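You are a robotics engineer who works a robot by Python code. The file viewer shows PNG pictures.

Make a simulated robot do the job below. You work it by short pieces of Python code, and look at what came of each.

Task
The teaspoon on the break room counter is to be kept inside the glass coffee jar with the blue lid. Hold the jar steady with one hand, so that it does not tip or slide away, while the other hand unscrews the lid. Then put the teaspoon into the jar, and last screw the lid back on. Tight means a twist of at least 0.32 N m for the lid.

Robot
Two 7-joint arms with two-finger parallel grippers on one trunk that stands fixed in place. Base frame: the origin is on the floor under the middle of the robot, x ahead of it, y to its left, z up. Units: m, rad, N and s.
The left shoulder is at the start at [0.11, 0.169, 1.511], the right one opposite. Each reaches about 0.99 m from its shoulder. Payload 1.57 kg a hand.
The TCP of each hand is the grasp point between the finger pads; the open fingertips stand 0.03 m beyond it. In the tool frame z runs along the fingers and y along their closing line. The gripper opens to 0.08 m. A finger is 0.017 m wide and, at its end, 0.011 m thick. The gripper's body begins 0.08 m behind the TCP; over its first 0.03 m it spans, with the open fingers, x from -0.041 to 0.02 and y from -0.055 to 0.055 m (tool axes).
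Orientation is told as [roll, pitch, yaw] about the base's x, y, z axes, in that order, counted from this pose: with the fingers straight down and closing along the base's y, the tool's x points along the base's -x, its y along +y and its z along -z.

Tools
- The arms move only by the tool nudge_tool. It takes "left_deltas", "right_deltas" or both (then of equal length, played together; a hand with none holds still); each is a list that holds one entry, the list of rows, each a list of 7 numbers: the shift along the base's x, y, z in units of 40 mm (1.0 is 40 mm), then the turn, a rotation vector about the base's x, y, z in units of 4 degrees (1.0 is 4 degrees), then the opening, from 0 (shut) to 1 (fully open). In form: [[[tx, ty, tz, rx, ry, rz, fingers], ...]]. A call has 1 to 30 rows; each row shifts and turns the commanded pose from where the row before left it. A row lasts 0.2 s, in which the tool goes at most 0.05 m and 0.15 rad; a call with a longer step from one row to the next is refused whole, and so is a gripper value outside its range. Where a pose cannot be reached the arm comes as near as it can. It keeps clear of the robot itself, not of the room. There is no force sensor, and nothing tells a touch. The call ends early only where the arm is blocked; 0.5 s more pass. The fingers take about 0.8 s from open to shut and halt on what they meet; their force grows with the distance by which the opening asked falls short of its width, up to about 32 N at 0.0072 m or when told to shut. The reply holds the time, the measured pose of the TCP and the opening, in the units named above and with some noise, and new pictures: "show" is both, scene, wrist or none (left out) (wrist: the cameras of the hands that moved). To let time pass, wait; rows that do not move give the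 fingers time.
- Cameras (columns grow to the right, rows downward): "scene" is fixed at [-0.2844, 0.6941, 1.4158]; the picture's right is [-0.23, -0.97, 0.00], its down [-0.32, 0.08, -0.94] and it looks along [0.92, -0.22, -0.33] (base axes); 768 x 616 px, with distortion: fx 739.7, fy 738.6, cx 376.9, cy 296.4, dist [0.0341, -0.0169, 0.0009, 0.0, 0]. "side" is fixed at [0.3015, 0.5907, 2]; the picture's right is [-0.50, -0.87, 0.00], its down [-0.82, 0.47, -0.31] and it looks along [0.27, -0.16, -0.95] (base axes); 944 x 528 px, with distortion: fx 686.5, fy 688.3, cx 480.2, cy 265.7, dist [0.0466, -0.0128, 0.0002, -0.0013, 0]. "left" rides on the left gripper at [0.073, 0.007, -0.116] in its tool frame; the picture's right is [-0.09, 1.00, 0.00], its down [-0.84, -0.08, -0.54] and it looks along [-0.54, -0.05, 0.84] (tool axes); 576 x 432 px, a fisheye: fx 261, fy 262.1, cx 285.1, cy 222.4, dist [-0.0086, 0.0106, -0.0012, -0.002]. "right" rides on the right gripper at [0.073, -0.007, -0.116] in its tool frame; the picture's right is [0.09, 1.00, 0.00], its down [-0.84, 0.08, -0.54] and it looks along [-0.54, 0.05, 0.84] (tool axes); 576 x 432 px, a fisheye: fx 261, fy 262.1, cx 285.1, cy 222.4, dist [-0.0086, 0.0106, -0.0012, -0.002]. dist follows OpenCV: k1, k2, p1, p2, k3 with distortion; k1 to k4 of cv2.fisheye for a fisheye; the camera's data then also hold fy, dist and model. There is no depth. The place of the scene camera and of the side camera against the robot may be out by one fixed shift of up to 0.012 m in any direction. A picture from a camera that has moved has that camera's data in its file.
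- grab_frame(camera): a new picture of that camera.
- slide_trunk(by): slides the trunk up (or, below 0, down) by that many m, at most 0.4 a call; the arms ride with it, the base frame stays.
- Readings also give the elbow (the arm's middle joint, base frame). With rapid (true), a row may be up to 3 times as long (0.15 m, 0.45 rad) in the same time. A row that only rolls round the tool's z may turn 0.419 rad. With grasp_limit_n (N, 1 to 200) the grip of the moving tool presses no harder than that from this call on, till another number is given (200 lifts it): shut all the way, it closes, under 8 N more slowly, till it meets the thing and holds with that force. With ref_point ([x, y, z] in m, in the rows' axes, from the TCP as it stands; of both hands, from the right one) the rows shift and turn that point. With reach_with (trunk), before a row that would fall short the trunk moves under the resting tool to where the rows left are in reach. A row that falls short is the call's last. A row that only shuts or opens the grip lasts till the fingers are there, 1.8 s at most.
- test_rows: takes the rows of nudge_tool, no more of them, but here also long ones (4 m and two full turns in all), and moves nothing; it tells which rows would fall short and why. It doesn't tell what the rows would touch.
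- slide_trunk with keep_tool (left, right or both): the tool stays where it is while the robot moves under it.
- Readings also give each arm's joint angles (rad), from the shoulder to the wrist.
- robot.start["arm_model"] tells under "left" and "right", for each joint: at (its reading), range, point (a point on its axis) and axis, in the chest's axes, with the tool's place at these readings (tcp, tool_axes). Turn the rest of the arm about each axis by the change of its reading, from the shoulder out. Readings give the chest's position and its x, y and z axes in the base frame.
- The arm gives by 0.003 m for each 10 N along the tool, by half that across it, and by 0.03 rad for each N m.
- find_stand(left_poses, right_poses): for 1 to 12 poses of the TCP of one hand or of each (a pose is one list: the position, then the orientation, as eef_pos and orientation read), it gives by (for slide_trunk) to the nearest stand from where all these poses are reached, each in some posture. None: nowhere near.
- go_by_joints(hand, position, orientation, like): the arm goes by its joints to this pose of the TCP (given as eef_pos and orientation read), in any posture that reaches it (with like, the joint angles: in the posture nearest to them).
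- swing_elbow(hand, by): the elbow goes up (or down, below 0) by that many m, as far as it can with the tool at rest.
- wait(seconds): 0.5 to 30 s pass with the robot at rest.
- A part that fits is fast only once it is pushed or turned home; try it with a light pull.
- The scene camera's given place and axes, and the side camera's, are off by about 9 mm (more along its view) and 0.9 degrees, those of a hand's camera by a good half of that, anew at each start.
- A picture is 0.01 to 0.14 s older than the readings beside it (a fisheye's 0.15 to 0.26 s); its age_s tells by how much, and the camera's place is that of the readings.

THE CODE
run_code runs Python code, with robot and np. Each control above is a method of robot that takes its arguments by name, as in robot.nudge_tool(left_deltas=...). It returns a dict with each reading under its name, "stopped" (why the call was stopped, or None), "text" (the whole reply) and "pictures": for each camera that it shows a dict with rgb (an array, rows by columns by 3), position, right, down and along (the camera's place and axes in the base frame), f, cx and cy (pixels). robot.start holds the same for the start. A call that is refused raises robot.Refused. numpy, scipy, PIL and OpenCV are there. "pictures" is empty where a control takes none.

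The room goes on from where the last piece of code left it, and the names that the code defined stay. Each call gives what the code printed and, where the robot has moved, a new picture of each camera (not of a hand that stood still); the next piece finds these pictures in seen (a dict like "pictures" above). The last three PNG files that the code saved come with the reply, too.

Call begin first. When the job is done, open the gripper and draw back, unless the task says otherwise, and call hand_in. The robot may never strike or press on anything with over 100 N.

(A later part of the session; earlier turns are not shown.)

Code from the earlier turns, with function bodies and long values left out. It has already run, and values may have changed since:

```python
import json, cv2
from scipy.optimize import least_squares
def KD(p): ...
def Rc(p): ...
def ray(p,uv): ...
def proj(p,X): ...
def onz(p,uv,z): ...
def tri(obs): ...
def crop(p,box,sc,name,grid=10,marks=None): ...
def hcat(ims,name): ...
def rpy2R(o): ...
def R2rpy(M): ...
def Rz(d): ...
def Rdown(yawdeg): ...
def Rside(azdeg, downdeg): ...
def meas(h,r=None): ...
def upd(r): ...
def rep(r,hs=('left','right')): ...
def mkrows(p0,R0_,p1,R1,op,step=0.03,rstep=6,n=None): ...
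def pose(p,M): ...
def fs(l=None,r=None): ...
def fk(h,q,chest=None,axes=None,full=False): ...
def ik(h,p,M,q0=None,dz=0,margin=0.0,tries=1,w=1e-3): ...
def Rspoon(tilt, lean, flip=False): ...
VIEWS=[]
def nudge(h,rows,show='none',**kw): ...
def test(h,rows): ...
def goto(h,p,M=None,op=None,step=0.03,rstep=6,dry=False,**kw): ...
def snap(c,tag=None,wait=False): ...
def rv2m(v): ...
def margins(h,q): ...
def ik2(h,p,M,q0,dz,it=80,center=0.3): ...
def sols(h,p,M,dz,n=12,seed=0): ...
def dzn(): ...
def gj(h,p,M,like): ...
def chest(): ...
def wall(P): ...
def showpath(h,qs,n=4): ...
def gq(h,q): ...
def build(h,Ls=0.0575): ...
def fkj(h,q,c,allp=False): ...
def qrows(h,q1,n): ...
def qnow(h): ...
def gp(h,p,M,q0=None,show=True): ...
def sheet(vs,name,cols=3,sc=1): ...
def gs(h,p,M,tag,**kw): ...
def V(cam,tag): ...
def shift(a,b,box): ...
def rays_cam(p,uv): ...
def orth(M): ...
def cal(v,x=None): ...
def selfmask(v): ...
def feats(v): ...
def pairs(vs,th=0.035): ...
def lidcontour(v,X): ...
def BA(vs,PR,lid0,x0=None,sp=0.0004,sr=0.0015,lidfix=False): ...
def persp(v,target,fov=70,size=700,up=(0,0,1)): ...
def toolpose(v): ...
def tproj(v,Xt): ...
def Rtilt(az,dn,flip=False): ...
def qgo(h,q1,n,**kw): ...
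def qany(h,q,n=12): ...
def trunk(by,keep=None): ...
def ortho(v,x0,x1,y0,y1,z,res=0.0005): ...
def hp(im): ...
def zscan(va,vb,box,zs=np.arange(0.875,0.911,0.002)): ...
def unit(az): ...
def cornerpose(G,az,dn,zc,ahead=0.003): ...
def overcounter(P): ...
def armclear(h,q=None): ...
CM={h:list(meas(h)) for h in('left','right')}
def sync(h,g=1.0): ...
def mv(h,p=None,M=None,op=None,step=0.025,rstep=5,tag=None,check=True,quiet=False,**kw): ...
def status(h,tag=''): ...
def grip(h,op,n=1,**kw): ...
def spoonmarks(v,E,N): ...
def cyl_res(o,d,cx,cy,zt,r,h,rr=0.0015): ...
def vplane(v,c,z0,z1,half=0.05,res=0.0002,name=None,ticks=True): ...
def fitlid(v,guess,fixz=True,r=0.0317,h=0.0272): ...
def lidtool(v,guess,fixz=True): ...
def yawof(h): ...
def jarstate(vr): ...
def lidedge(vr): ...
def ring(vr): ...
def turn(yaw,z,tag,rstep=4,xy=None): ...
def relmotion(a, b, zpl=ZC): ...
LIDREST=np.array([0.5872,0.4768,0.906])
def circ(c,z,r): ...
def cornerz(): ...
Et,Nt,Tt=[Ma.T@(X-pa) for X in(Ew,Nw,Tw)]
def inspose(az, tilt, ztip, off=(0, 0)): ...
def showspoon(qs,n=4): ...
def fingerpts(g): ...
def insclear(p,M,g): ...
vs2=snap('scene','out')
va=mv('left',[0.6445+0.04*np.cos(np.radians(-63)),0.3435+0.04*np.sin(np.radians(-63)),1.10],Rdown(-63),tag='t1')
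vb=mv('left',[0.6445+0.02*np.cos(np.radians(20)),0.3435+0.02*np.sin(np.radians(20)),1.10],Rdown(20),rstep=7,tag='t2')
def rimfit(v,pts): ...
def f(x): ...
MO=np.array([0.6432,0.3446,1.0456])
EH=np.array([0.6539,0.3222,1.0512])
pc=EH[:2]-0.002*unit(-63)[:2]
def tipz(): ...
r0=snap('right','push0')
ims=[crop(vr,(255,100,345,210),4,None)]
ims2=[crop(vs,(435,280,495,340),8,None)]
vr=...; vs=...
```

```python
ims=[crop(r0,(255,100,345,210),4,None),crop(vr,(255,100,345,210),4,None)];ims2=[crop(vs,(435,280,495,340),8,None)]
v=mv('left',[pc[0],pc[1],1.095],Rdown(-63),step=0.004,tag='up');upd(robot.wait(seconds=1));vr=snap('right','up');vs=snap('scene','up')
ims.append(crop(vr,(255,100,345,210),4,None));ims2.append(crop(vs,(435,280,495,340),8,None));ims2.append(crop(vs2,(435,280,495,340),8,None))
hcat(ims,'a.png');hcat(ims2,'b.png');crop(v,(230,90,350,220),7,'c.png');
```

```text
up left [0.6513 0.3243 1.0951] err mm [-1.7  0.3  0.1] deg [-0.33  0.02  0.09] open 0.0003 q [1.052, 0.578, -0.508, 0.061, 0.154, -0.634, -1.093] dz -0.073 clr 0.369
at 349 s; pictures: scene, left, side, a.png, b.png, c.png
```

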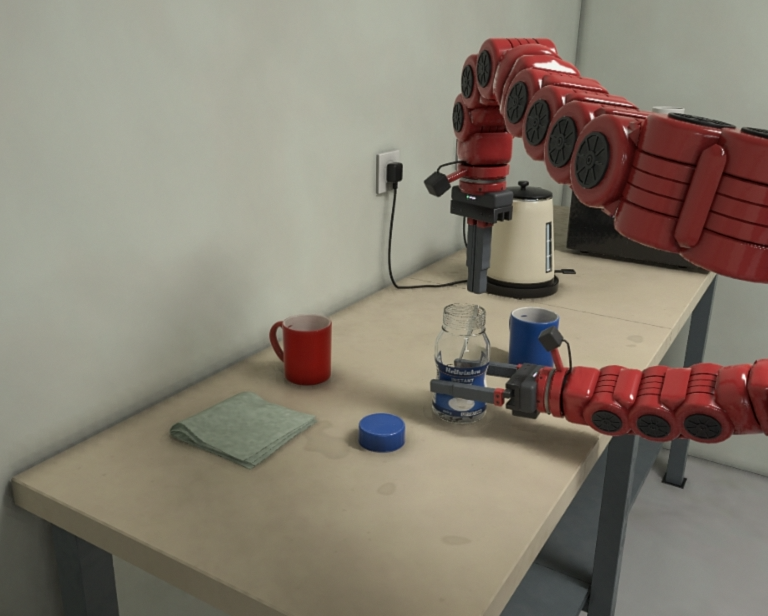

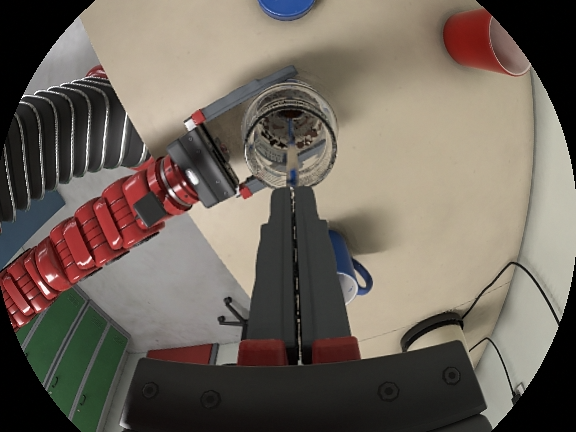

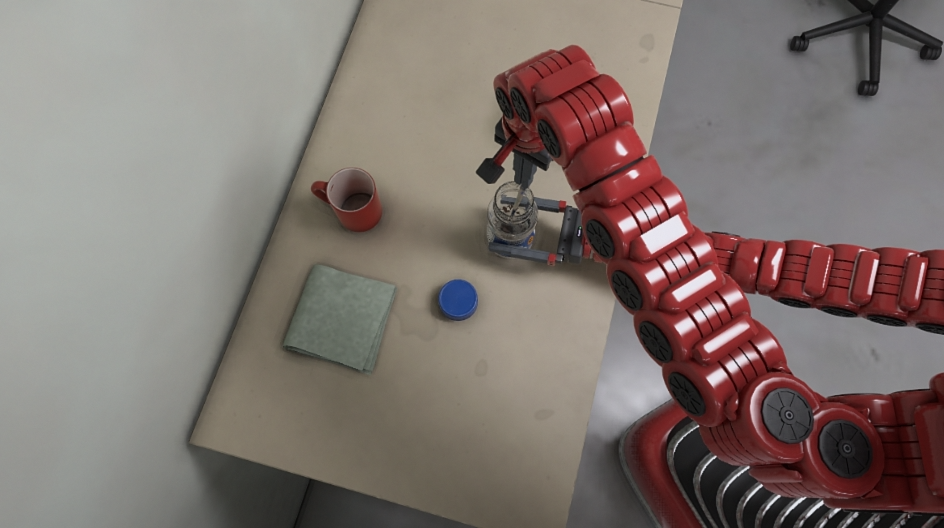

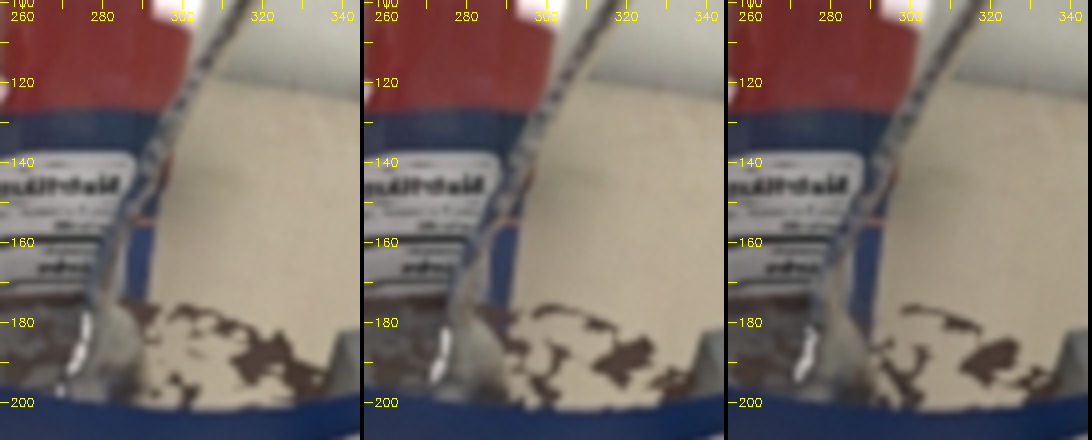

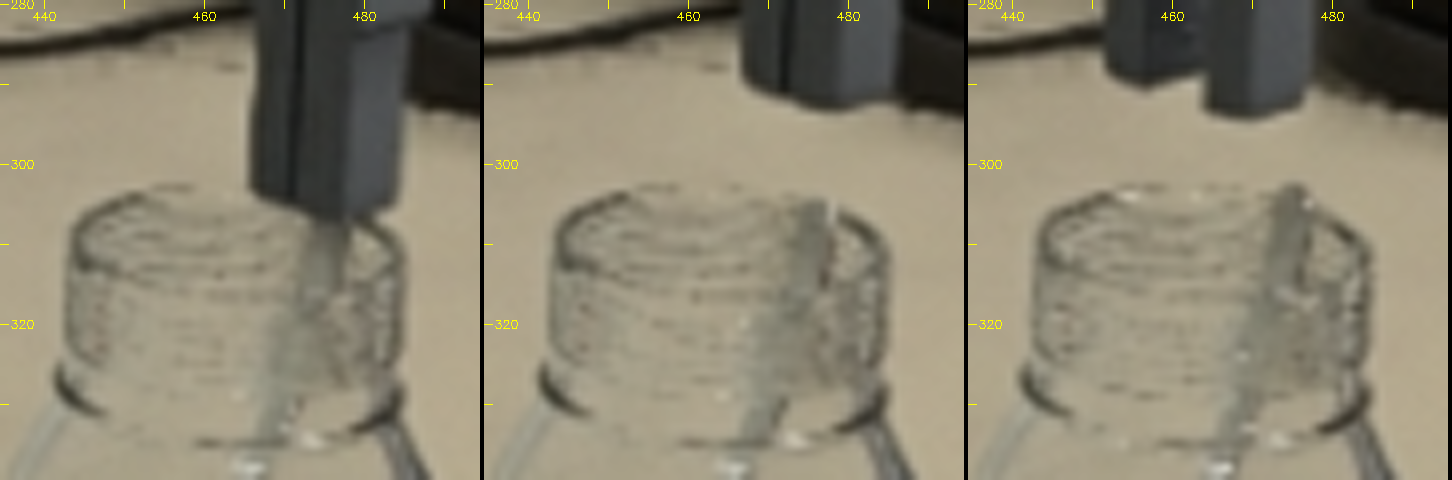

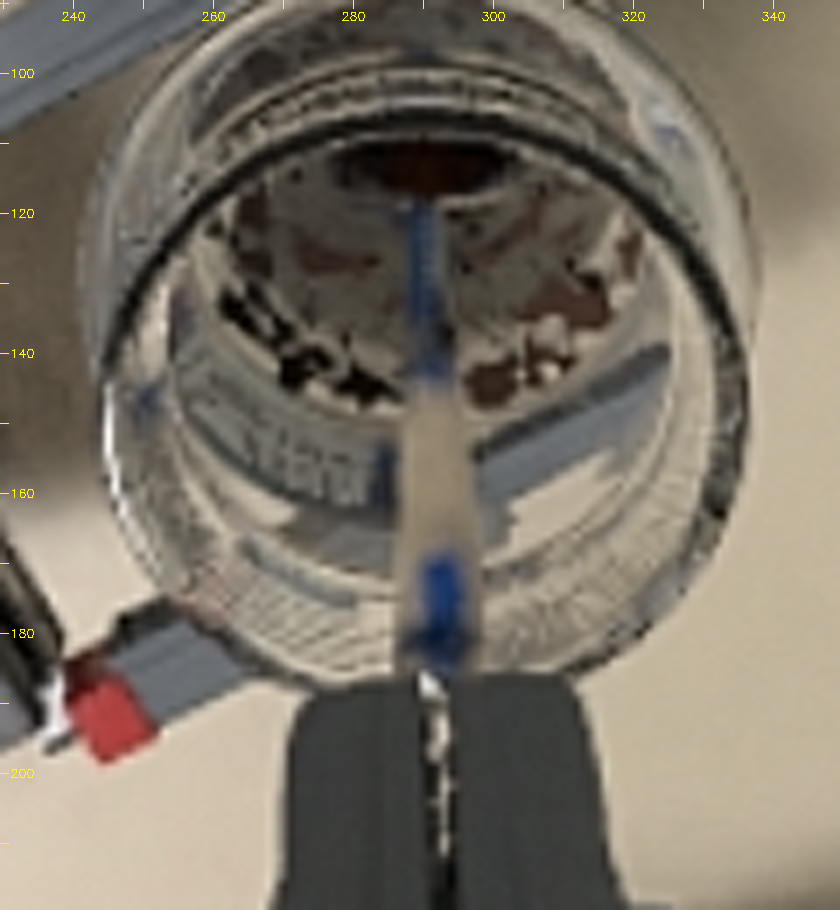

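```python
upd(robot.wait(seconds=15));vrb=snap('right','up2');vsb=snap('scene','up2')
hcat([crop(x,(255,100,345,210),4,None) for x in (vr,vrb)],'a.png');hcat([crop(x,(435,280,495,340),8,None) for x in(vs,vsb)],'b.png');status('right')
```

```text
right [0.6419 0.343  0.9391] err mm [-0.4  3.1  4.1] deg [ 0.21 -0.07 -0.07] open 0.0749 q [-0.929, 0.262, 0.113, 0.087, -0.237, 0.12, -2.765] dz -0.073 clr 0.018
at 366 s; pictures: scene, side, a.png, b.png
```

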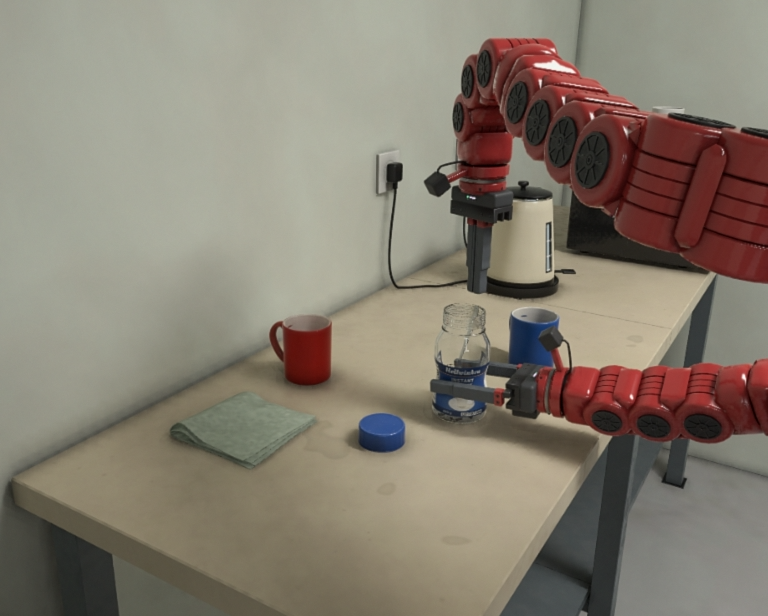

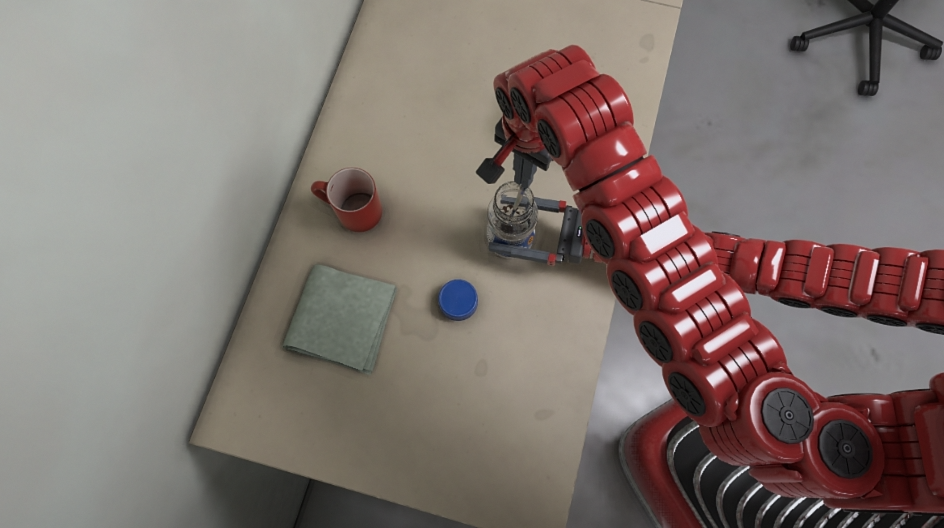

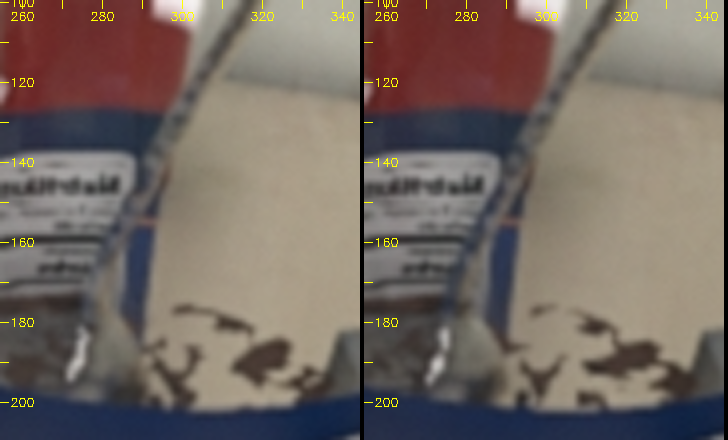

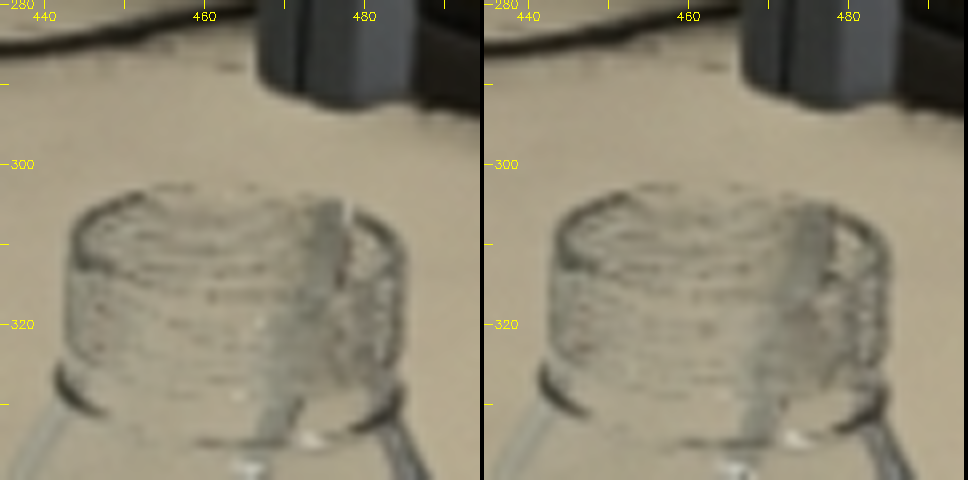

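```python
er=unit(-63)[:2]
def fp(c,z): return np.r_[MO[:2]+c*er+[0.0003,-0.0006],z+0.03]
ims=[];ims2=[];ims3=[]
def stepv(c,z,step=0.002):
    v=mv('left',fp(c,z),Rdown(-63),step=step,tag='push2');vr=snap('right','push2');vs=snap('scene','push2');print('  tip z',tipz())
    ims.append(crop(vr,(240,0,380,210),2.5,None));ims2.append(crop(vs,(435,280,495,340),7,None));ims3.append(crop(v,(240,100,350,220),4,None))
mv('left',fp(0.021,1.05),Rdown(-63),step=0.004)
stepv(0.021,1.043)
stepv(0.011,1.042)
stepv(0.009,1.036)
hcat(ims,'a.png');hcat(ims2,'b.png');hcat(ims3,'c.png');status('right')
```

```text
left [0.6538 0.3258 1.0825] err mm [0.8 0.5 2.5] deg [-0.33  0.02  0.09] open 0.0003 q [1.056, 0.576, -0.51, 0.051, 0.143, -0.616, -1.101] dz -0.073 clr 0.363
push2 left [0.6529 0.3263 1.0744] err mm [-0.1  1.   1.4] deg [-0.33  0.02  0.09] open 0.0003 q [1.059, 0.574, -0.515, 0.045, 0.138, -0.609, -1.101] dz -0.073 clr 0.354
  tip z 1.0444
push2 left [0.6501 0.335  1.0725] err mm [1.6 0.8 0.5] deg [-0.33  0.02  0.09] open 0.0003 q [1.094, 0.571, -0.525, 0.047, 0.134, -0.609, -1.114] dz -0.073 clr 0.352
  tip z 1.0425
push2 left [0.6486 0.3368 1.0675] err mm [1.  0.8 1.5] deg [-0.33  0.02  0.09] open 0.0003 q [1.101, 0.571, -0.527, 0.044, 0.131, -0.602, -1.119] dz -0.073 clr 0.349
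  tip z 1.0375
 right [0.6419 0.343  0.9391] err mm [-0.4  3.1  4.1] deg [ 0.21 -0.07 -0.07] open 0.0749 q [-0.929, 0.264, 0.113, 0.087, -0.237, 0.122, -2.765] dz -0.073 clr 0.022
at 377 s; pictures: scene, left, side, a.png, b.png, c.png
```

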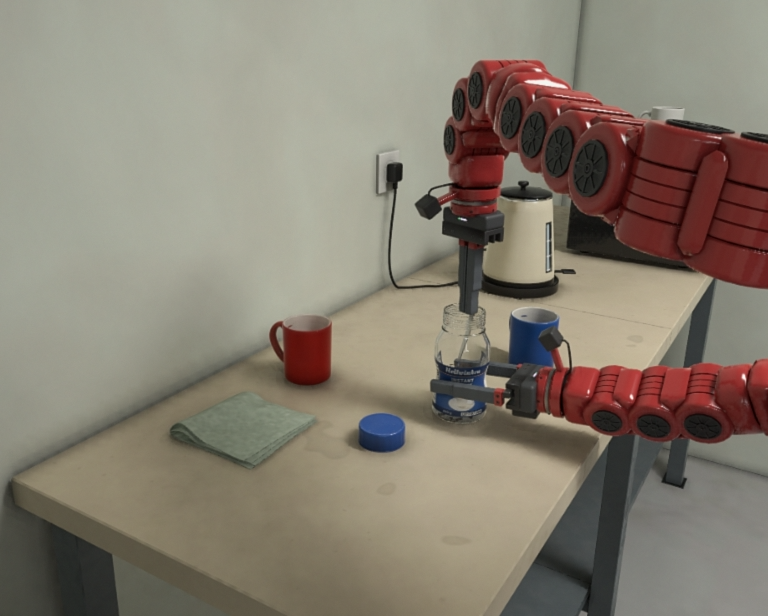

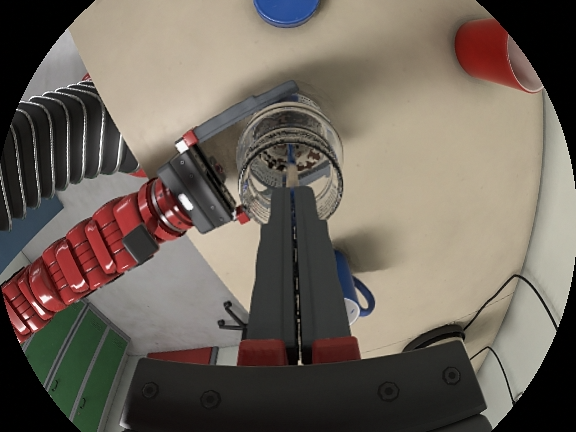

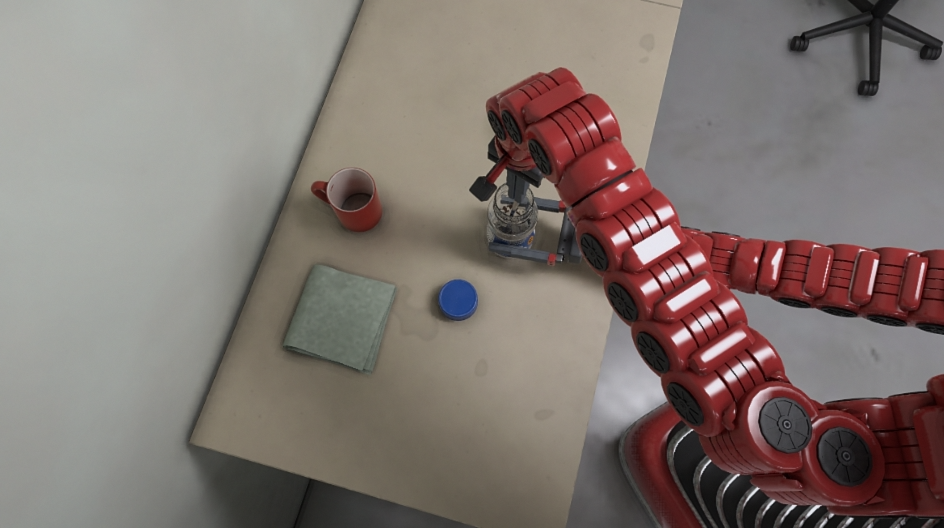

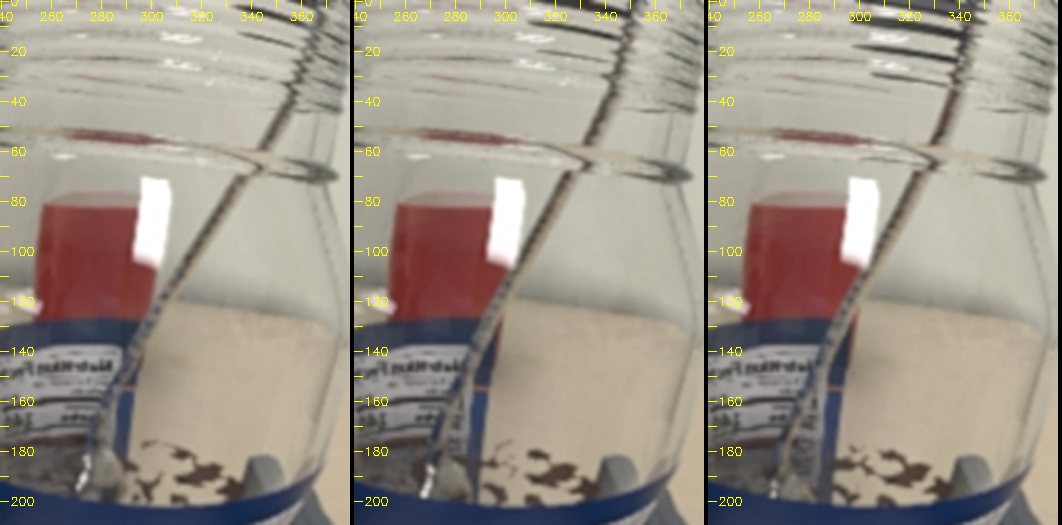

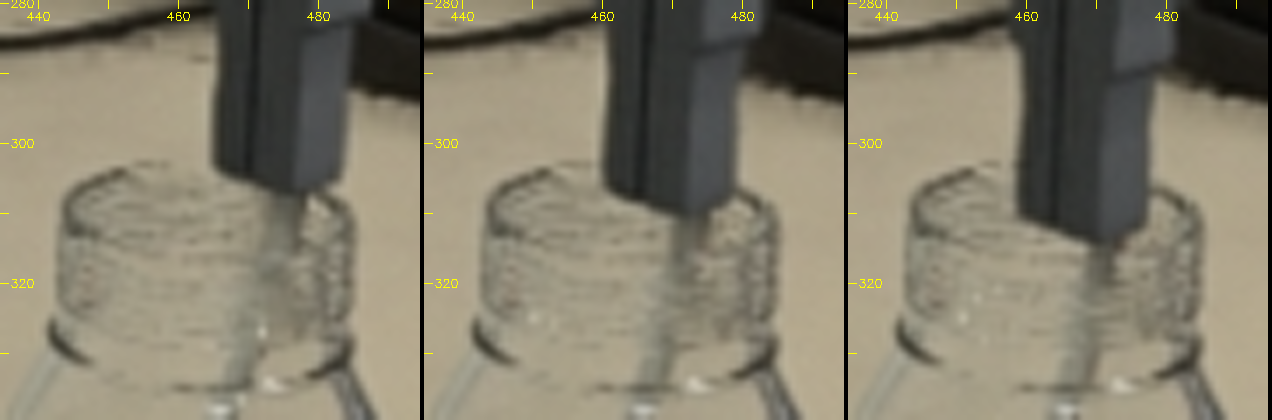

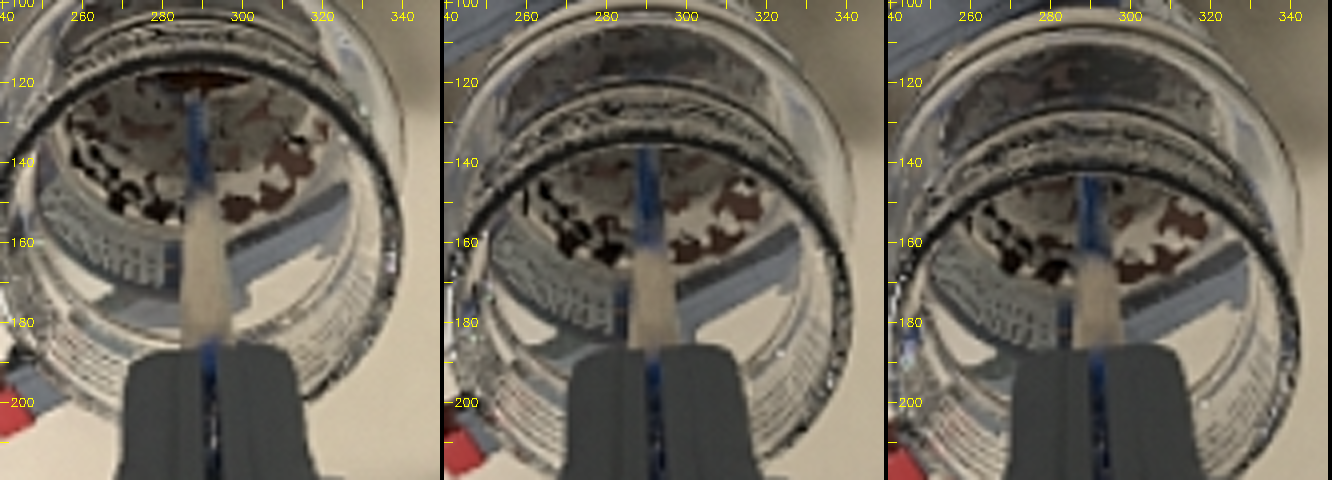

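```python
ims=[];ims2=[];ims3=[]
stepv(0.008,1.031)
stepv(0.007,1.027)
stepv(0.007,1.065,0.004)
upd(robot.wait(seconds=2))
grip('left',1.0,1,grasp_limit_n=200)
va=mv('left',[0.6435+0.04*np.cos(np.radians(-63)),0.344+0.04*np.sin(np.radians(-63)),1.10],Rdown(-63),tag='t3')
vb=mv('left',[0.6435+0.02*np.cos(np.radians(20)),0.344+0.02*np.sin(np.radians(20)),1.10],Rdown(20),rstep=7,tag='t4')
hcat(ims,'a.png');hcat(ims2,'b.png');status('right')
hcat([crop(va,(230,50,350,180),7,None),crop(vb,(230,80,350,210),7,None)],'c.png')
```

```text
push2 left [0.6475 0.3365 1.0626] err mm [ 0.4 -0.4  1.6] deg [-0.33  0.02  0.09] open 0.0003 q [1.101, 0.569, -0.529, 0.038, 0.127, -0.597, -1.121] dz -0.073 clr 0.341
  tip z 1.0326
push2 left [0.6472 0.3383 1.0574] err mm [0.5 0.5 0.4] deg [-0.33  0.02  0.09] open 0.0003 q [1.107, 0.567, -0.531, 0.037, 0.124, -0.593, -1.122] dz -0.073 clr 0.338
  tip z 1.0274
push2 left [0.648  0.3379 1.0957] err mm [1.3 0.1 0.7] deg [-0.33  0.02  0.09] open 0.0003 q [1.084, 0.576, -0.511, 0.065, 0.148, -0.635, -1.117] dz -0.073 clr 0.368
  tip z 1.0657
 left [0.6469 0.3372 1.0967] err mm [ 0.2 -0.6  1.7] deg [ 0.05 -0.1  -0.14] open 0.0796 q [1.089, 0.578, -0.517, 0.065, 0.145, -0.635, -1.114] dz -0.073 clr 0.369
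t3 left [0.6634 0.3078 1.1021] err mm [ 1.7 -0.6  2.1] deg [ 0.05  0.03 -0.08] open 0.0796 q [0.981, 0.585, -0.482, 0.058, 0.157, -0.634, -1.073] dz -0.073 clr 0.373
t4 left [0.6637 0.3508 1.0998] err mm [ 1.4 -0.  -0.2] deg [-0.    0.18 -0.12] open 0.0796 q [0.951, 0.579, -0.421, 0.047, 0.131, -0.621, 0.269] dz -0.064 clr 0.38
 right [0.6422 0.3428 0.9385] err mm [-0.1  2.9  3.5] deg [ 0.22 -0.05  0.1 ] open 0.0749 q [-0.92, 0.278, 0.106, 0.054, -0.201, 0.148, -2.822] dz -0.064 clr 0.018
at 395 s; pictures: scene, left, side, a.png, b.png, c.png
```

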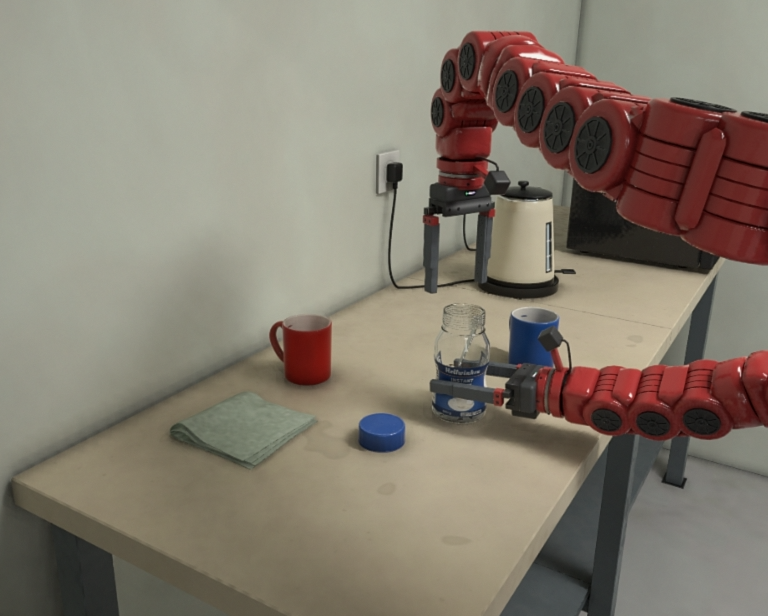

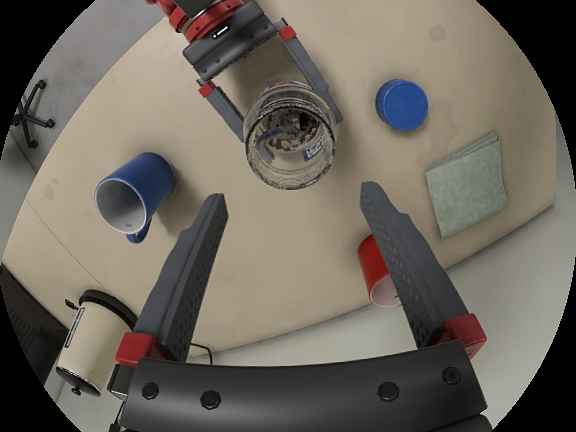

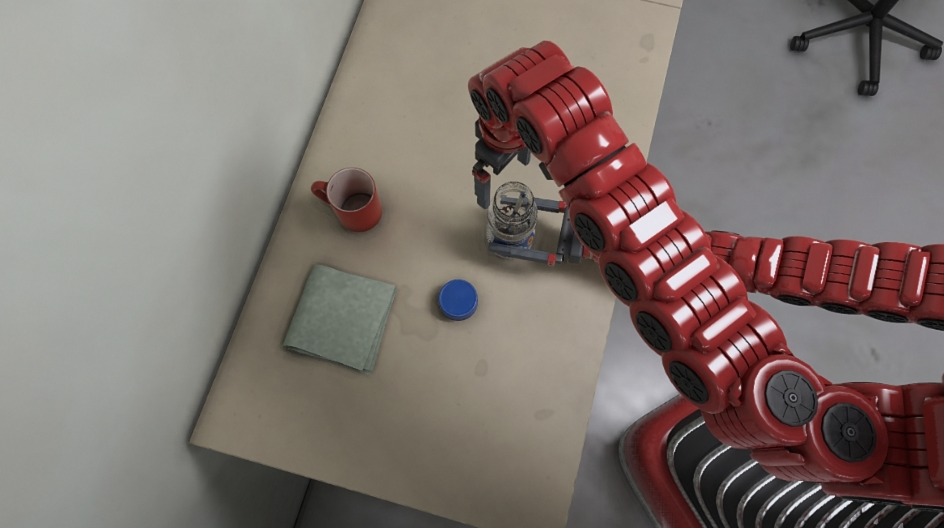

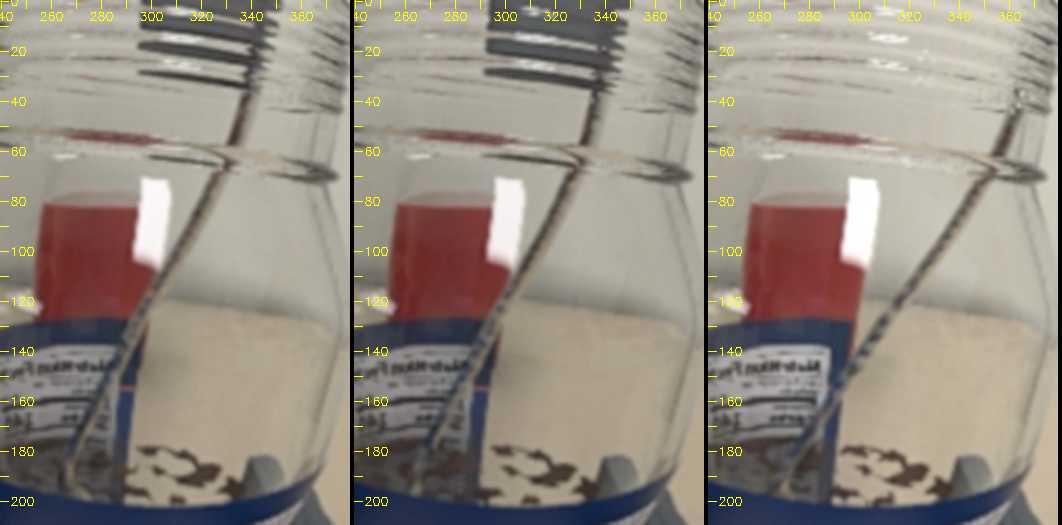

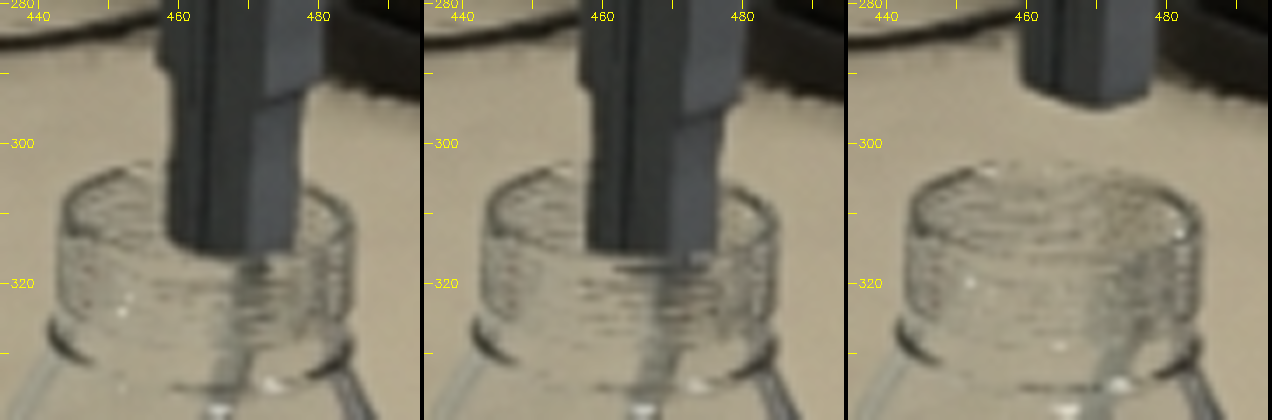

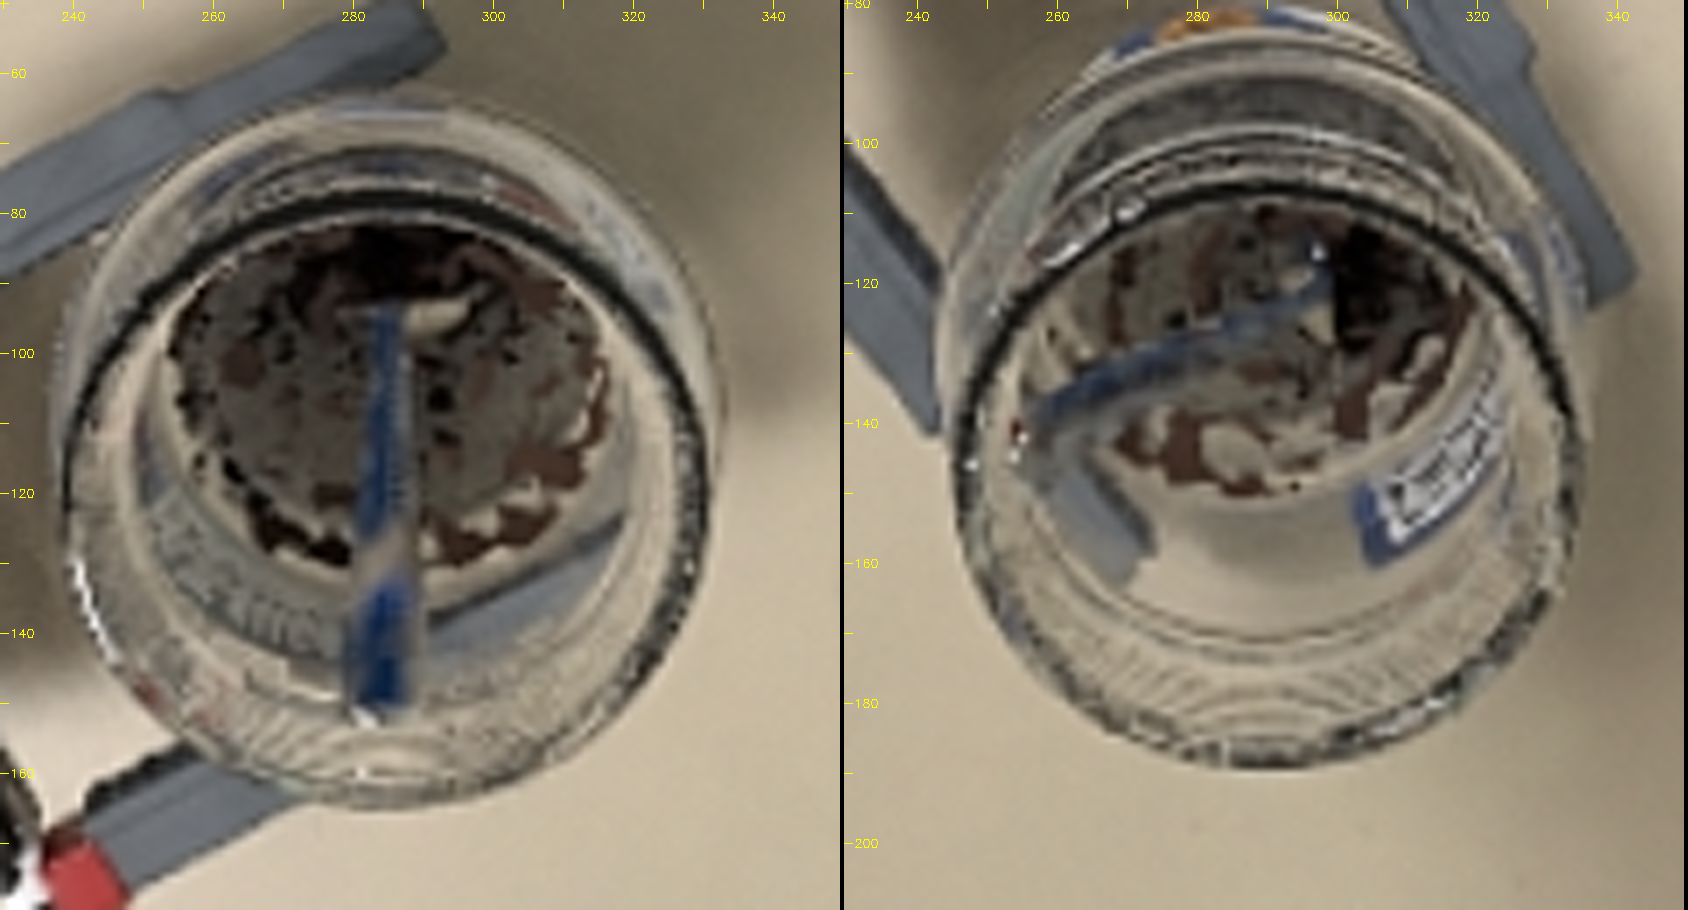

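```python
print('end',tri([(cal(va),(283,153)),(cal(vb),(253,143.5))]))
O1=rimfit(va,[(239,122),(246,96),(264,81),(284,77.5),(306,83),(321,97),(329.5,120),(324,143),(310,157.5),(286,164),(258,156),(244,142)])
O2=rimfit(vb,[(246.5,146),(252,126),(267,112.5),(290,107),(312,112),(328,127),(334.5,146),(330,166),(316,182),(290,188.5),(266,181.5),(252,166)])
s=least_squares(f,[0.643,0.343,1.043,0.0285],x_scale=0.001);print('rim',s.x.round(4),np.abs(s.fun).max())
sync('left',0.5)
mv('left',[LIDREST[0],LIDREST[1],1.095],Rdown(-45),rstep=7)
v=mv('left',[LIDREST[0],LIDREST[1],0.95],Rdown(-45),tag='lp0');print(lidtool(v,LIDREST),lidtool(v,LIDREST,False));status('right')
```

```text
end (array([0.65150438, 0.3191175 , 1.02785279]), [0.0007, 0.0007])
rim [0.6426 0.3444 1.0497 0.0277] 0.0008288341217743238
 left [0.5863 0.4757 1.0961] err mm [-0.9 -1.1  1.1] deg [-0.08 -0.08  0.02] open 0.0796 q [1.34, 0.576, -0.504, 0.063, 0.14, -0.632, -1.073] dz -0.071 clr 0.371
lp0 left [0.5859 0.4757 0.9525] err mm [-1.3 -1.1  2.5] deg [-0.04 -0.12  0.19] open 0.0796 q [1.265, 0.534, -0.469, -0.04, 0.024, -0.473, -1.112] dz -0.071 clr 0.234
(array([0.5881, 0.4767, 0.906 ]), array([-0.8,  2.2, 46.5]), 0.21) (array([0.5887, 0.4761, 0.9048]), array([-1.6,  2.2, 47.7]), 0.19)
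 right [0.6421 0.3427 0.9385] err mm [-0.2  2.8  3.5] deg [ 0.31 -0.13  0.1 ] open 0.0749 q [-0.911, 0.265, 0.103, 0.084, -0.239, 0.126, -2.779] dz -0.071 clr 0.021
at 404 s; pictures: scene, left, side
```

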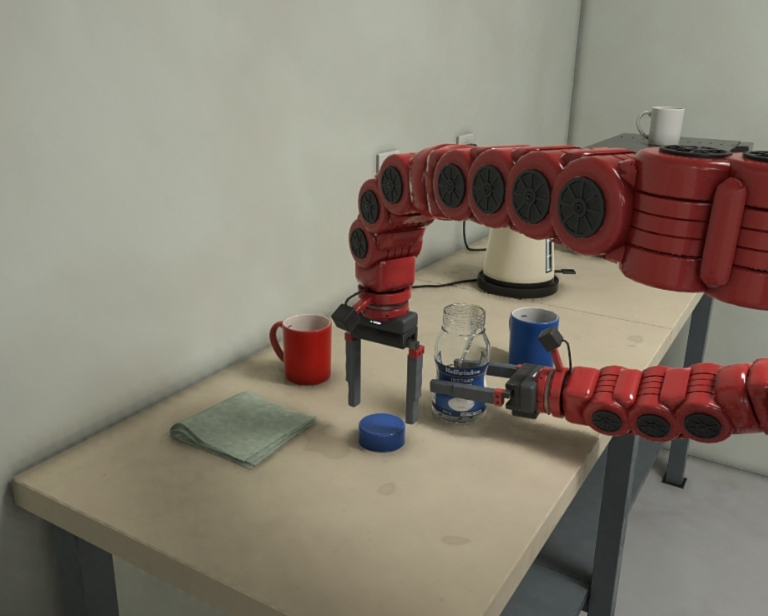

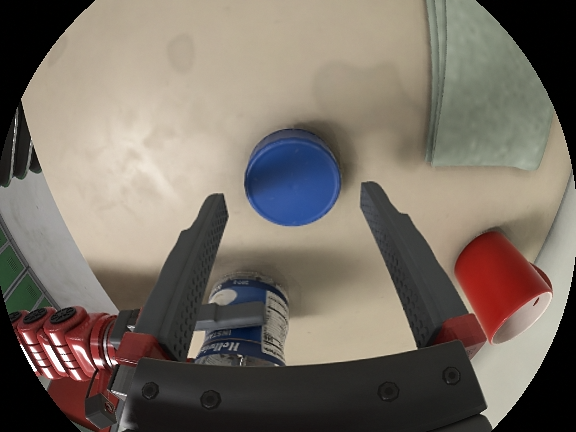

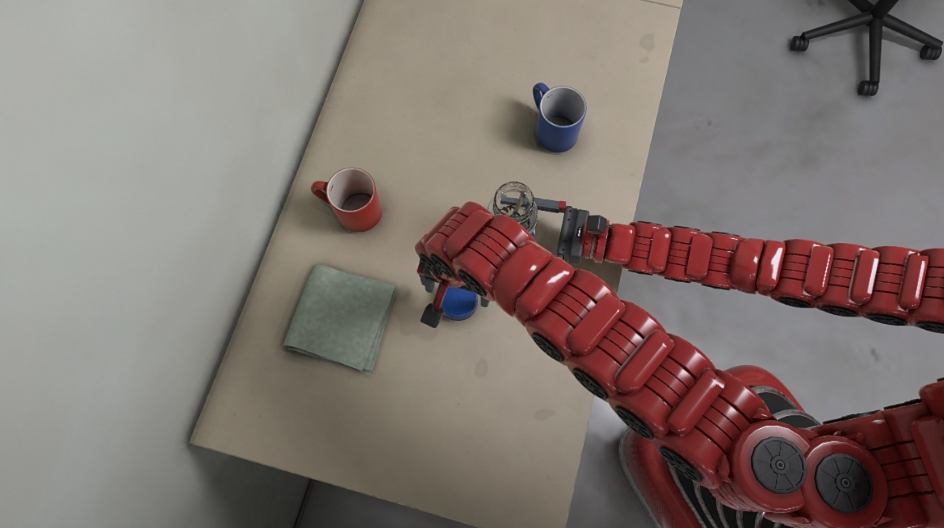

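```python
tgt=np.array([-0.3,0.6,8.7])
v=mv('left',[LIDREST[0]+0.001,LIDREST[1]+0.001,0.916],Rdown(-45),step=0.008,tag='lp1')
for k in range(3):
    X,lt,e=lidtool(v,LIDREST,False);print(X,lt,e)
    d=lt-tgt
    if np.abs(d[:2]).max()<0.7 and abs(d[2])<1.2: break
    v=mv('left',CM['left'][0]+CM['left'][1]@(d*1e-3),step=0.004,tag='lp1')
grip('left',0,1,grasp_limit_n=8);grip('left',0,1,grasp_limit_n=200)
v=snap('left','lp2',True);print(lidtool(v,LIDREST,False))
v=mv('left',CM['left'][0]+[0,0,0.03],step=0.008,tag='lp3');print(lidtool(v,LIDREST+[0,0,0.03],False))
```

```text
lp1 left [0.589  0.4777 0.9169] err mm [ 0.8 -0.1  0.9] deg [-0.08 -0.16  0.02] open 0.0796 q [1.183, 0.51, -0.412, -0.049, -0.028, -0.447, -1.136] dz -0.071 clr 0.197
[0.5877 0.4758 0.9062] [-0.4 -2.3 10.7] 0.18
lp1 left [0.5866 0.4749 0.9142] err mm [ 0.4 -0.8  0.2] deg [-0.24 -0.16  0.14] open 0.0796 q [1.192, 0.511, -0.421, -0.054, -0.026, -0.442, -1.129] dz -0.071 clr 0.194
[0.5884 0.4772 0.9062] [0.4 2.9 8. ] 0.2
lp1 left [0.5865 0.4765 0.9151] err mm [-0.9 -1.3  0.4] deg [-0.08 -0.16  0.19] open 0.0796 q [1.185, 0.51, -0.414, -0.051, -0.028, -0.445, -1.136] dz -0.071 clr 0.195
[0.5871 0.4771 0.9057] [0.  0.8 9.4] 0.17
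 left [0.5866 0.4767 0.9151] err mm [-0.8 -1.1  0.4] deg [-0.2   0.12  0.14] open 0.065 q [1.178, 0.508, -0.407, -0.049, -0.03, -0.449, -1.14] dz -0.071 clr 0.194
 left [0.5886 0.4785 0.9171] err mm [1.2 0.7 2.4] deg [-0.28  0.04  0.14] open 0.0643 q [1.171, 0.508, -0.403, -0.047, -0.033, -0.45, -1.141] dz -0.071 clr 0.196
(array([0.5886, 0.4773, 0.9055]), array([-1. , -0.7, 11.4]), 0.15)
lp3 left [0.5873 0.4787 0.9458] err mm [-0.1  0.9  1.1] deg [-0.2   0.12  0.14] open 0.0642 q [1.229, 0.529, -0.443, -0.042, 0.016, -0.471, -1.126] dz -0.071 clr 0.227
(array([0.5884, 0.479 , 0.9365]), array([-0.6,  1. ,  9.3]), 0.22)
at 417 s; pictures: scene, left, side
```

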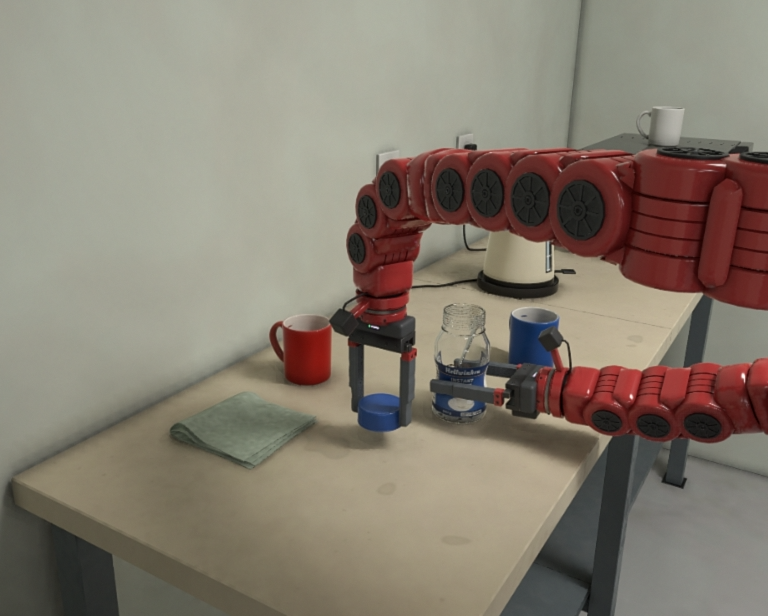

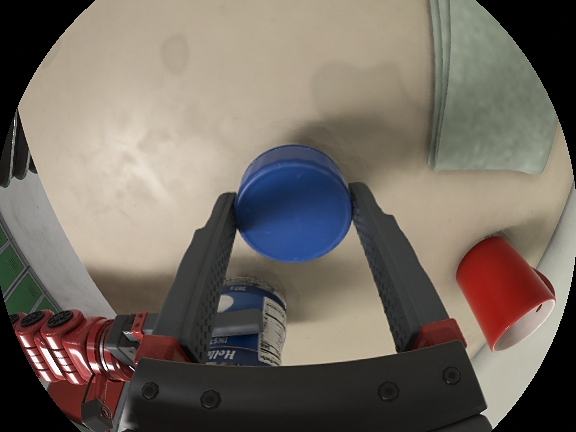

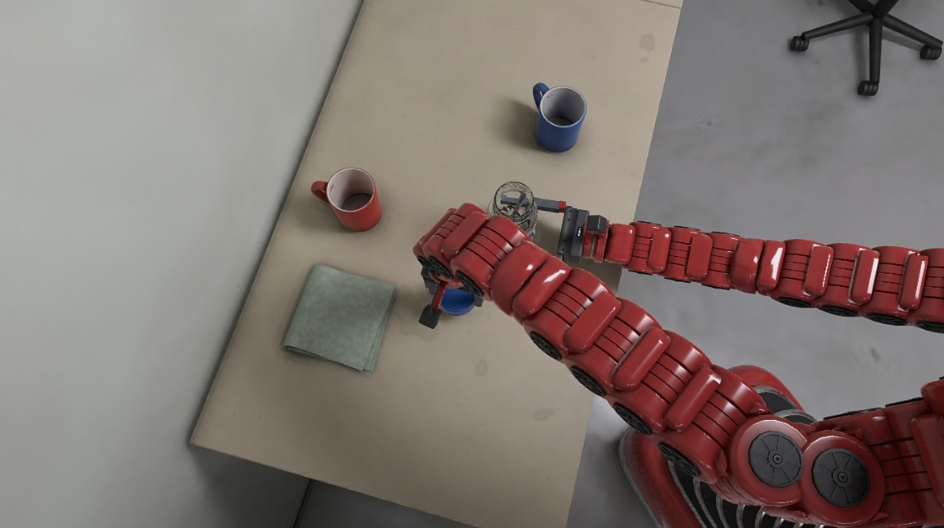

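```python
def lidcam(v):
    # lid top centre in the tool frame, free of reading noise
    w=dict(v);Rn=np.array([[-0.0885,0.9961,0.0],[-0.84,-0.075,-0.54],[-0.54,-0.05,0.84]])
    p,M=toolpose(v);X,e=fitlid(v,p+M@np.array([0,0,0.009]),False);c=cal(v)
    return (Rc(c).T@(X-c['position'])*1e3).round(1)
print([lidcam(V('left',t)) for t in('u-10','u85','carry','set0','lp2','lp3')])
mv('left',[LIDREST[0],LIDREST[1],1.10],Rdown(-45),step=0.025)
mv('left',[0.6428,0.3432,1.10],Rdown(0),step=0.02)
v=mv('left',[0.6428,0.3432,1.095],Rdown(158),rstep=8,tag='h158');status('right')
scs=[x for x in VIEWS if x['cam']=='scene'];vs=snap('scene','h158')
ref=[x for x in scs if x['tag'] is None][0]
print('label',shift(ref,vs,(430,378,500,408)),'gripper',shift(ref,vs,(490,362,545,420)))
hcat([crop(V('left','u158'),(200,70,460,290),3,None),crop(v,(200,70,460,290),3,None)],'a.png')
crop(vs,(425,260,505,345),10,'b.png');
```

```text
[array([  4.1,  -3.6, 137.1]), array([  4.5,  -3.6, 136.5]), array([  4.2,  -2.9, 137.5]), array([  4.4,  -3.2, 137.1]), array([  4.4,  -2.4, 137.2]), array([  4.5,  -2.3, 137.1])]
 left [0.5887 0.4759 1.1003] err mm [ 1.5 -0.9  0.3] deg [-0.2  -0.12  0.02] open 0.0642 q [1.319, 0.578, -0.492, 0.065, 0.145, -0.637, -1.075] dz -0.071 clr 0.372
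 left [0.6419 0.3432 1.1024] err mm [-0.9  0.   2.4] deg [ 0.   -0.34  0.17] open 0.0642 q [1.119, 0.572, -0.527, 0.075, 0.136, -0.644, -0.019] dz -0.071 clr 0.368
h158 left [0.6435 0.3426 1.0961] err mm [ 0.7 -0.6  1.1] deg [-0.19  0.45  0.08] open 0.0642 q [1.107, 0.606, -0.517, 0.044, 0.22, -0.623, 2.738] dz -0.082 clr 0.375
 right [0.6424 0.3426 0.9386] err mm [0.1 2.7 3.6] deg [ 0.28 -0.07  0.04] open 0.0748 q [-0.935, 0.253, 0.12, 0.11, -0.278, 0.101, -2.707] dz -0.082 clr 0.021
label (0.985, array([-0.74, -0.59])) gripper (0.989, array([-0.77, -0.47]))
at 432 s; pictures: scene, left, side, a.png, b.png
```

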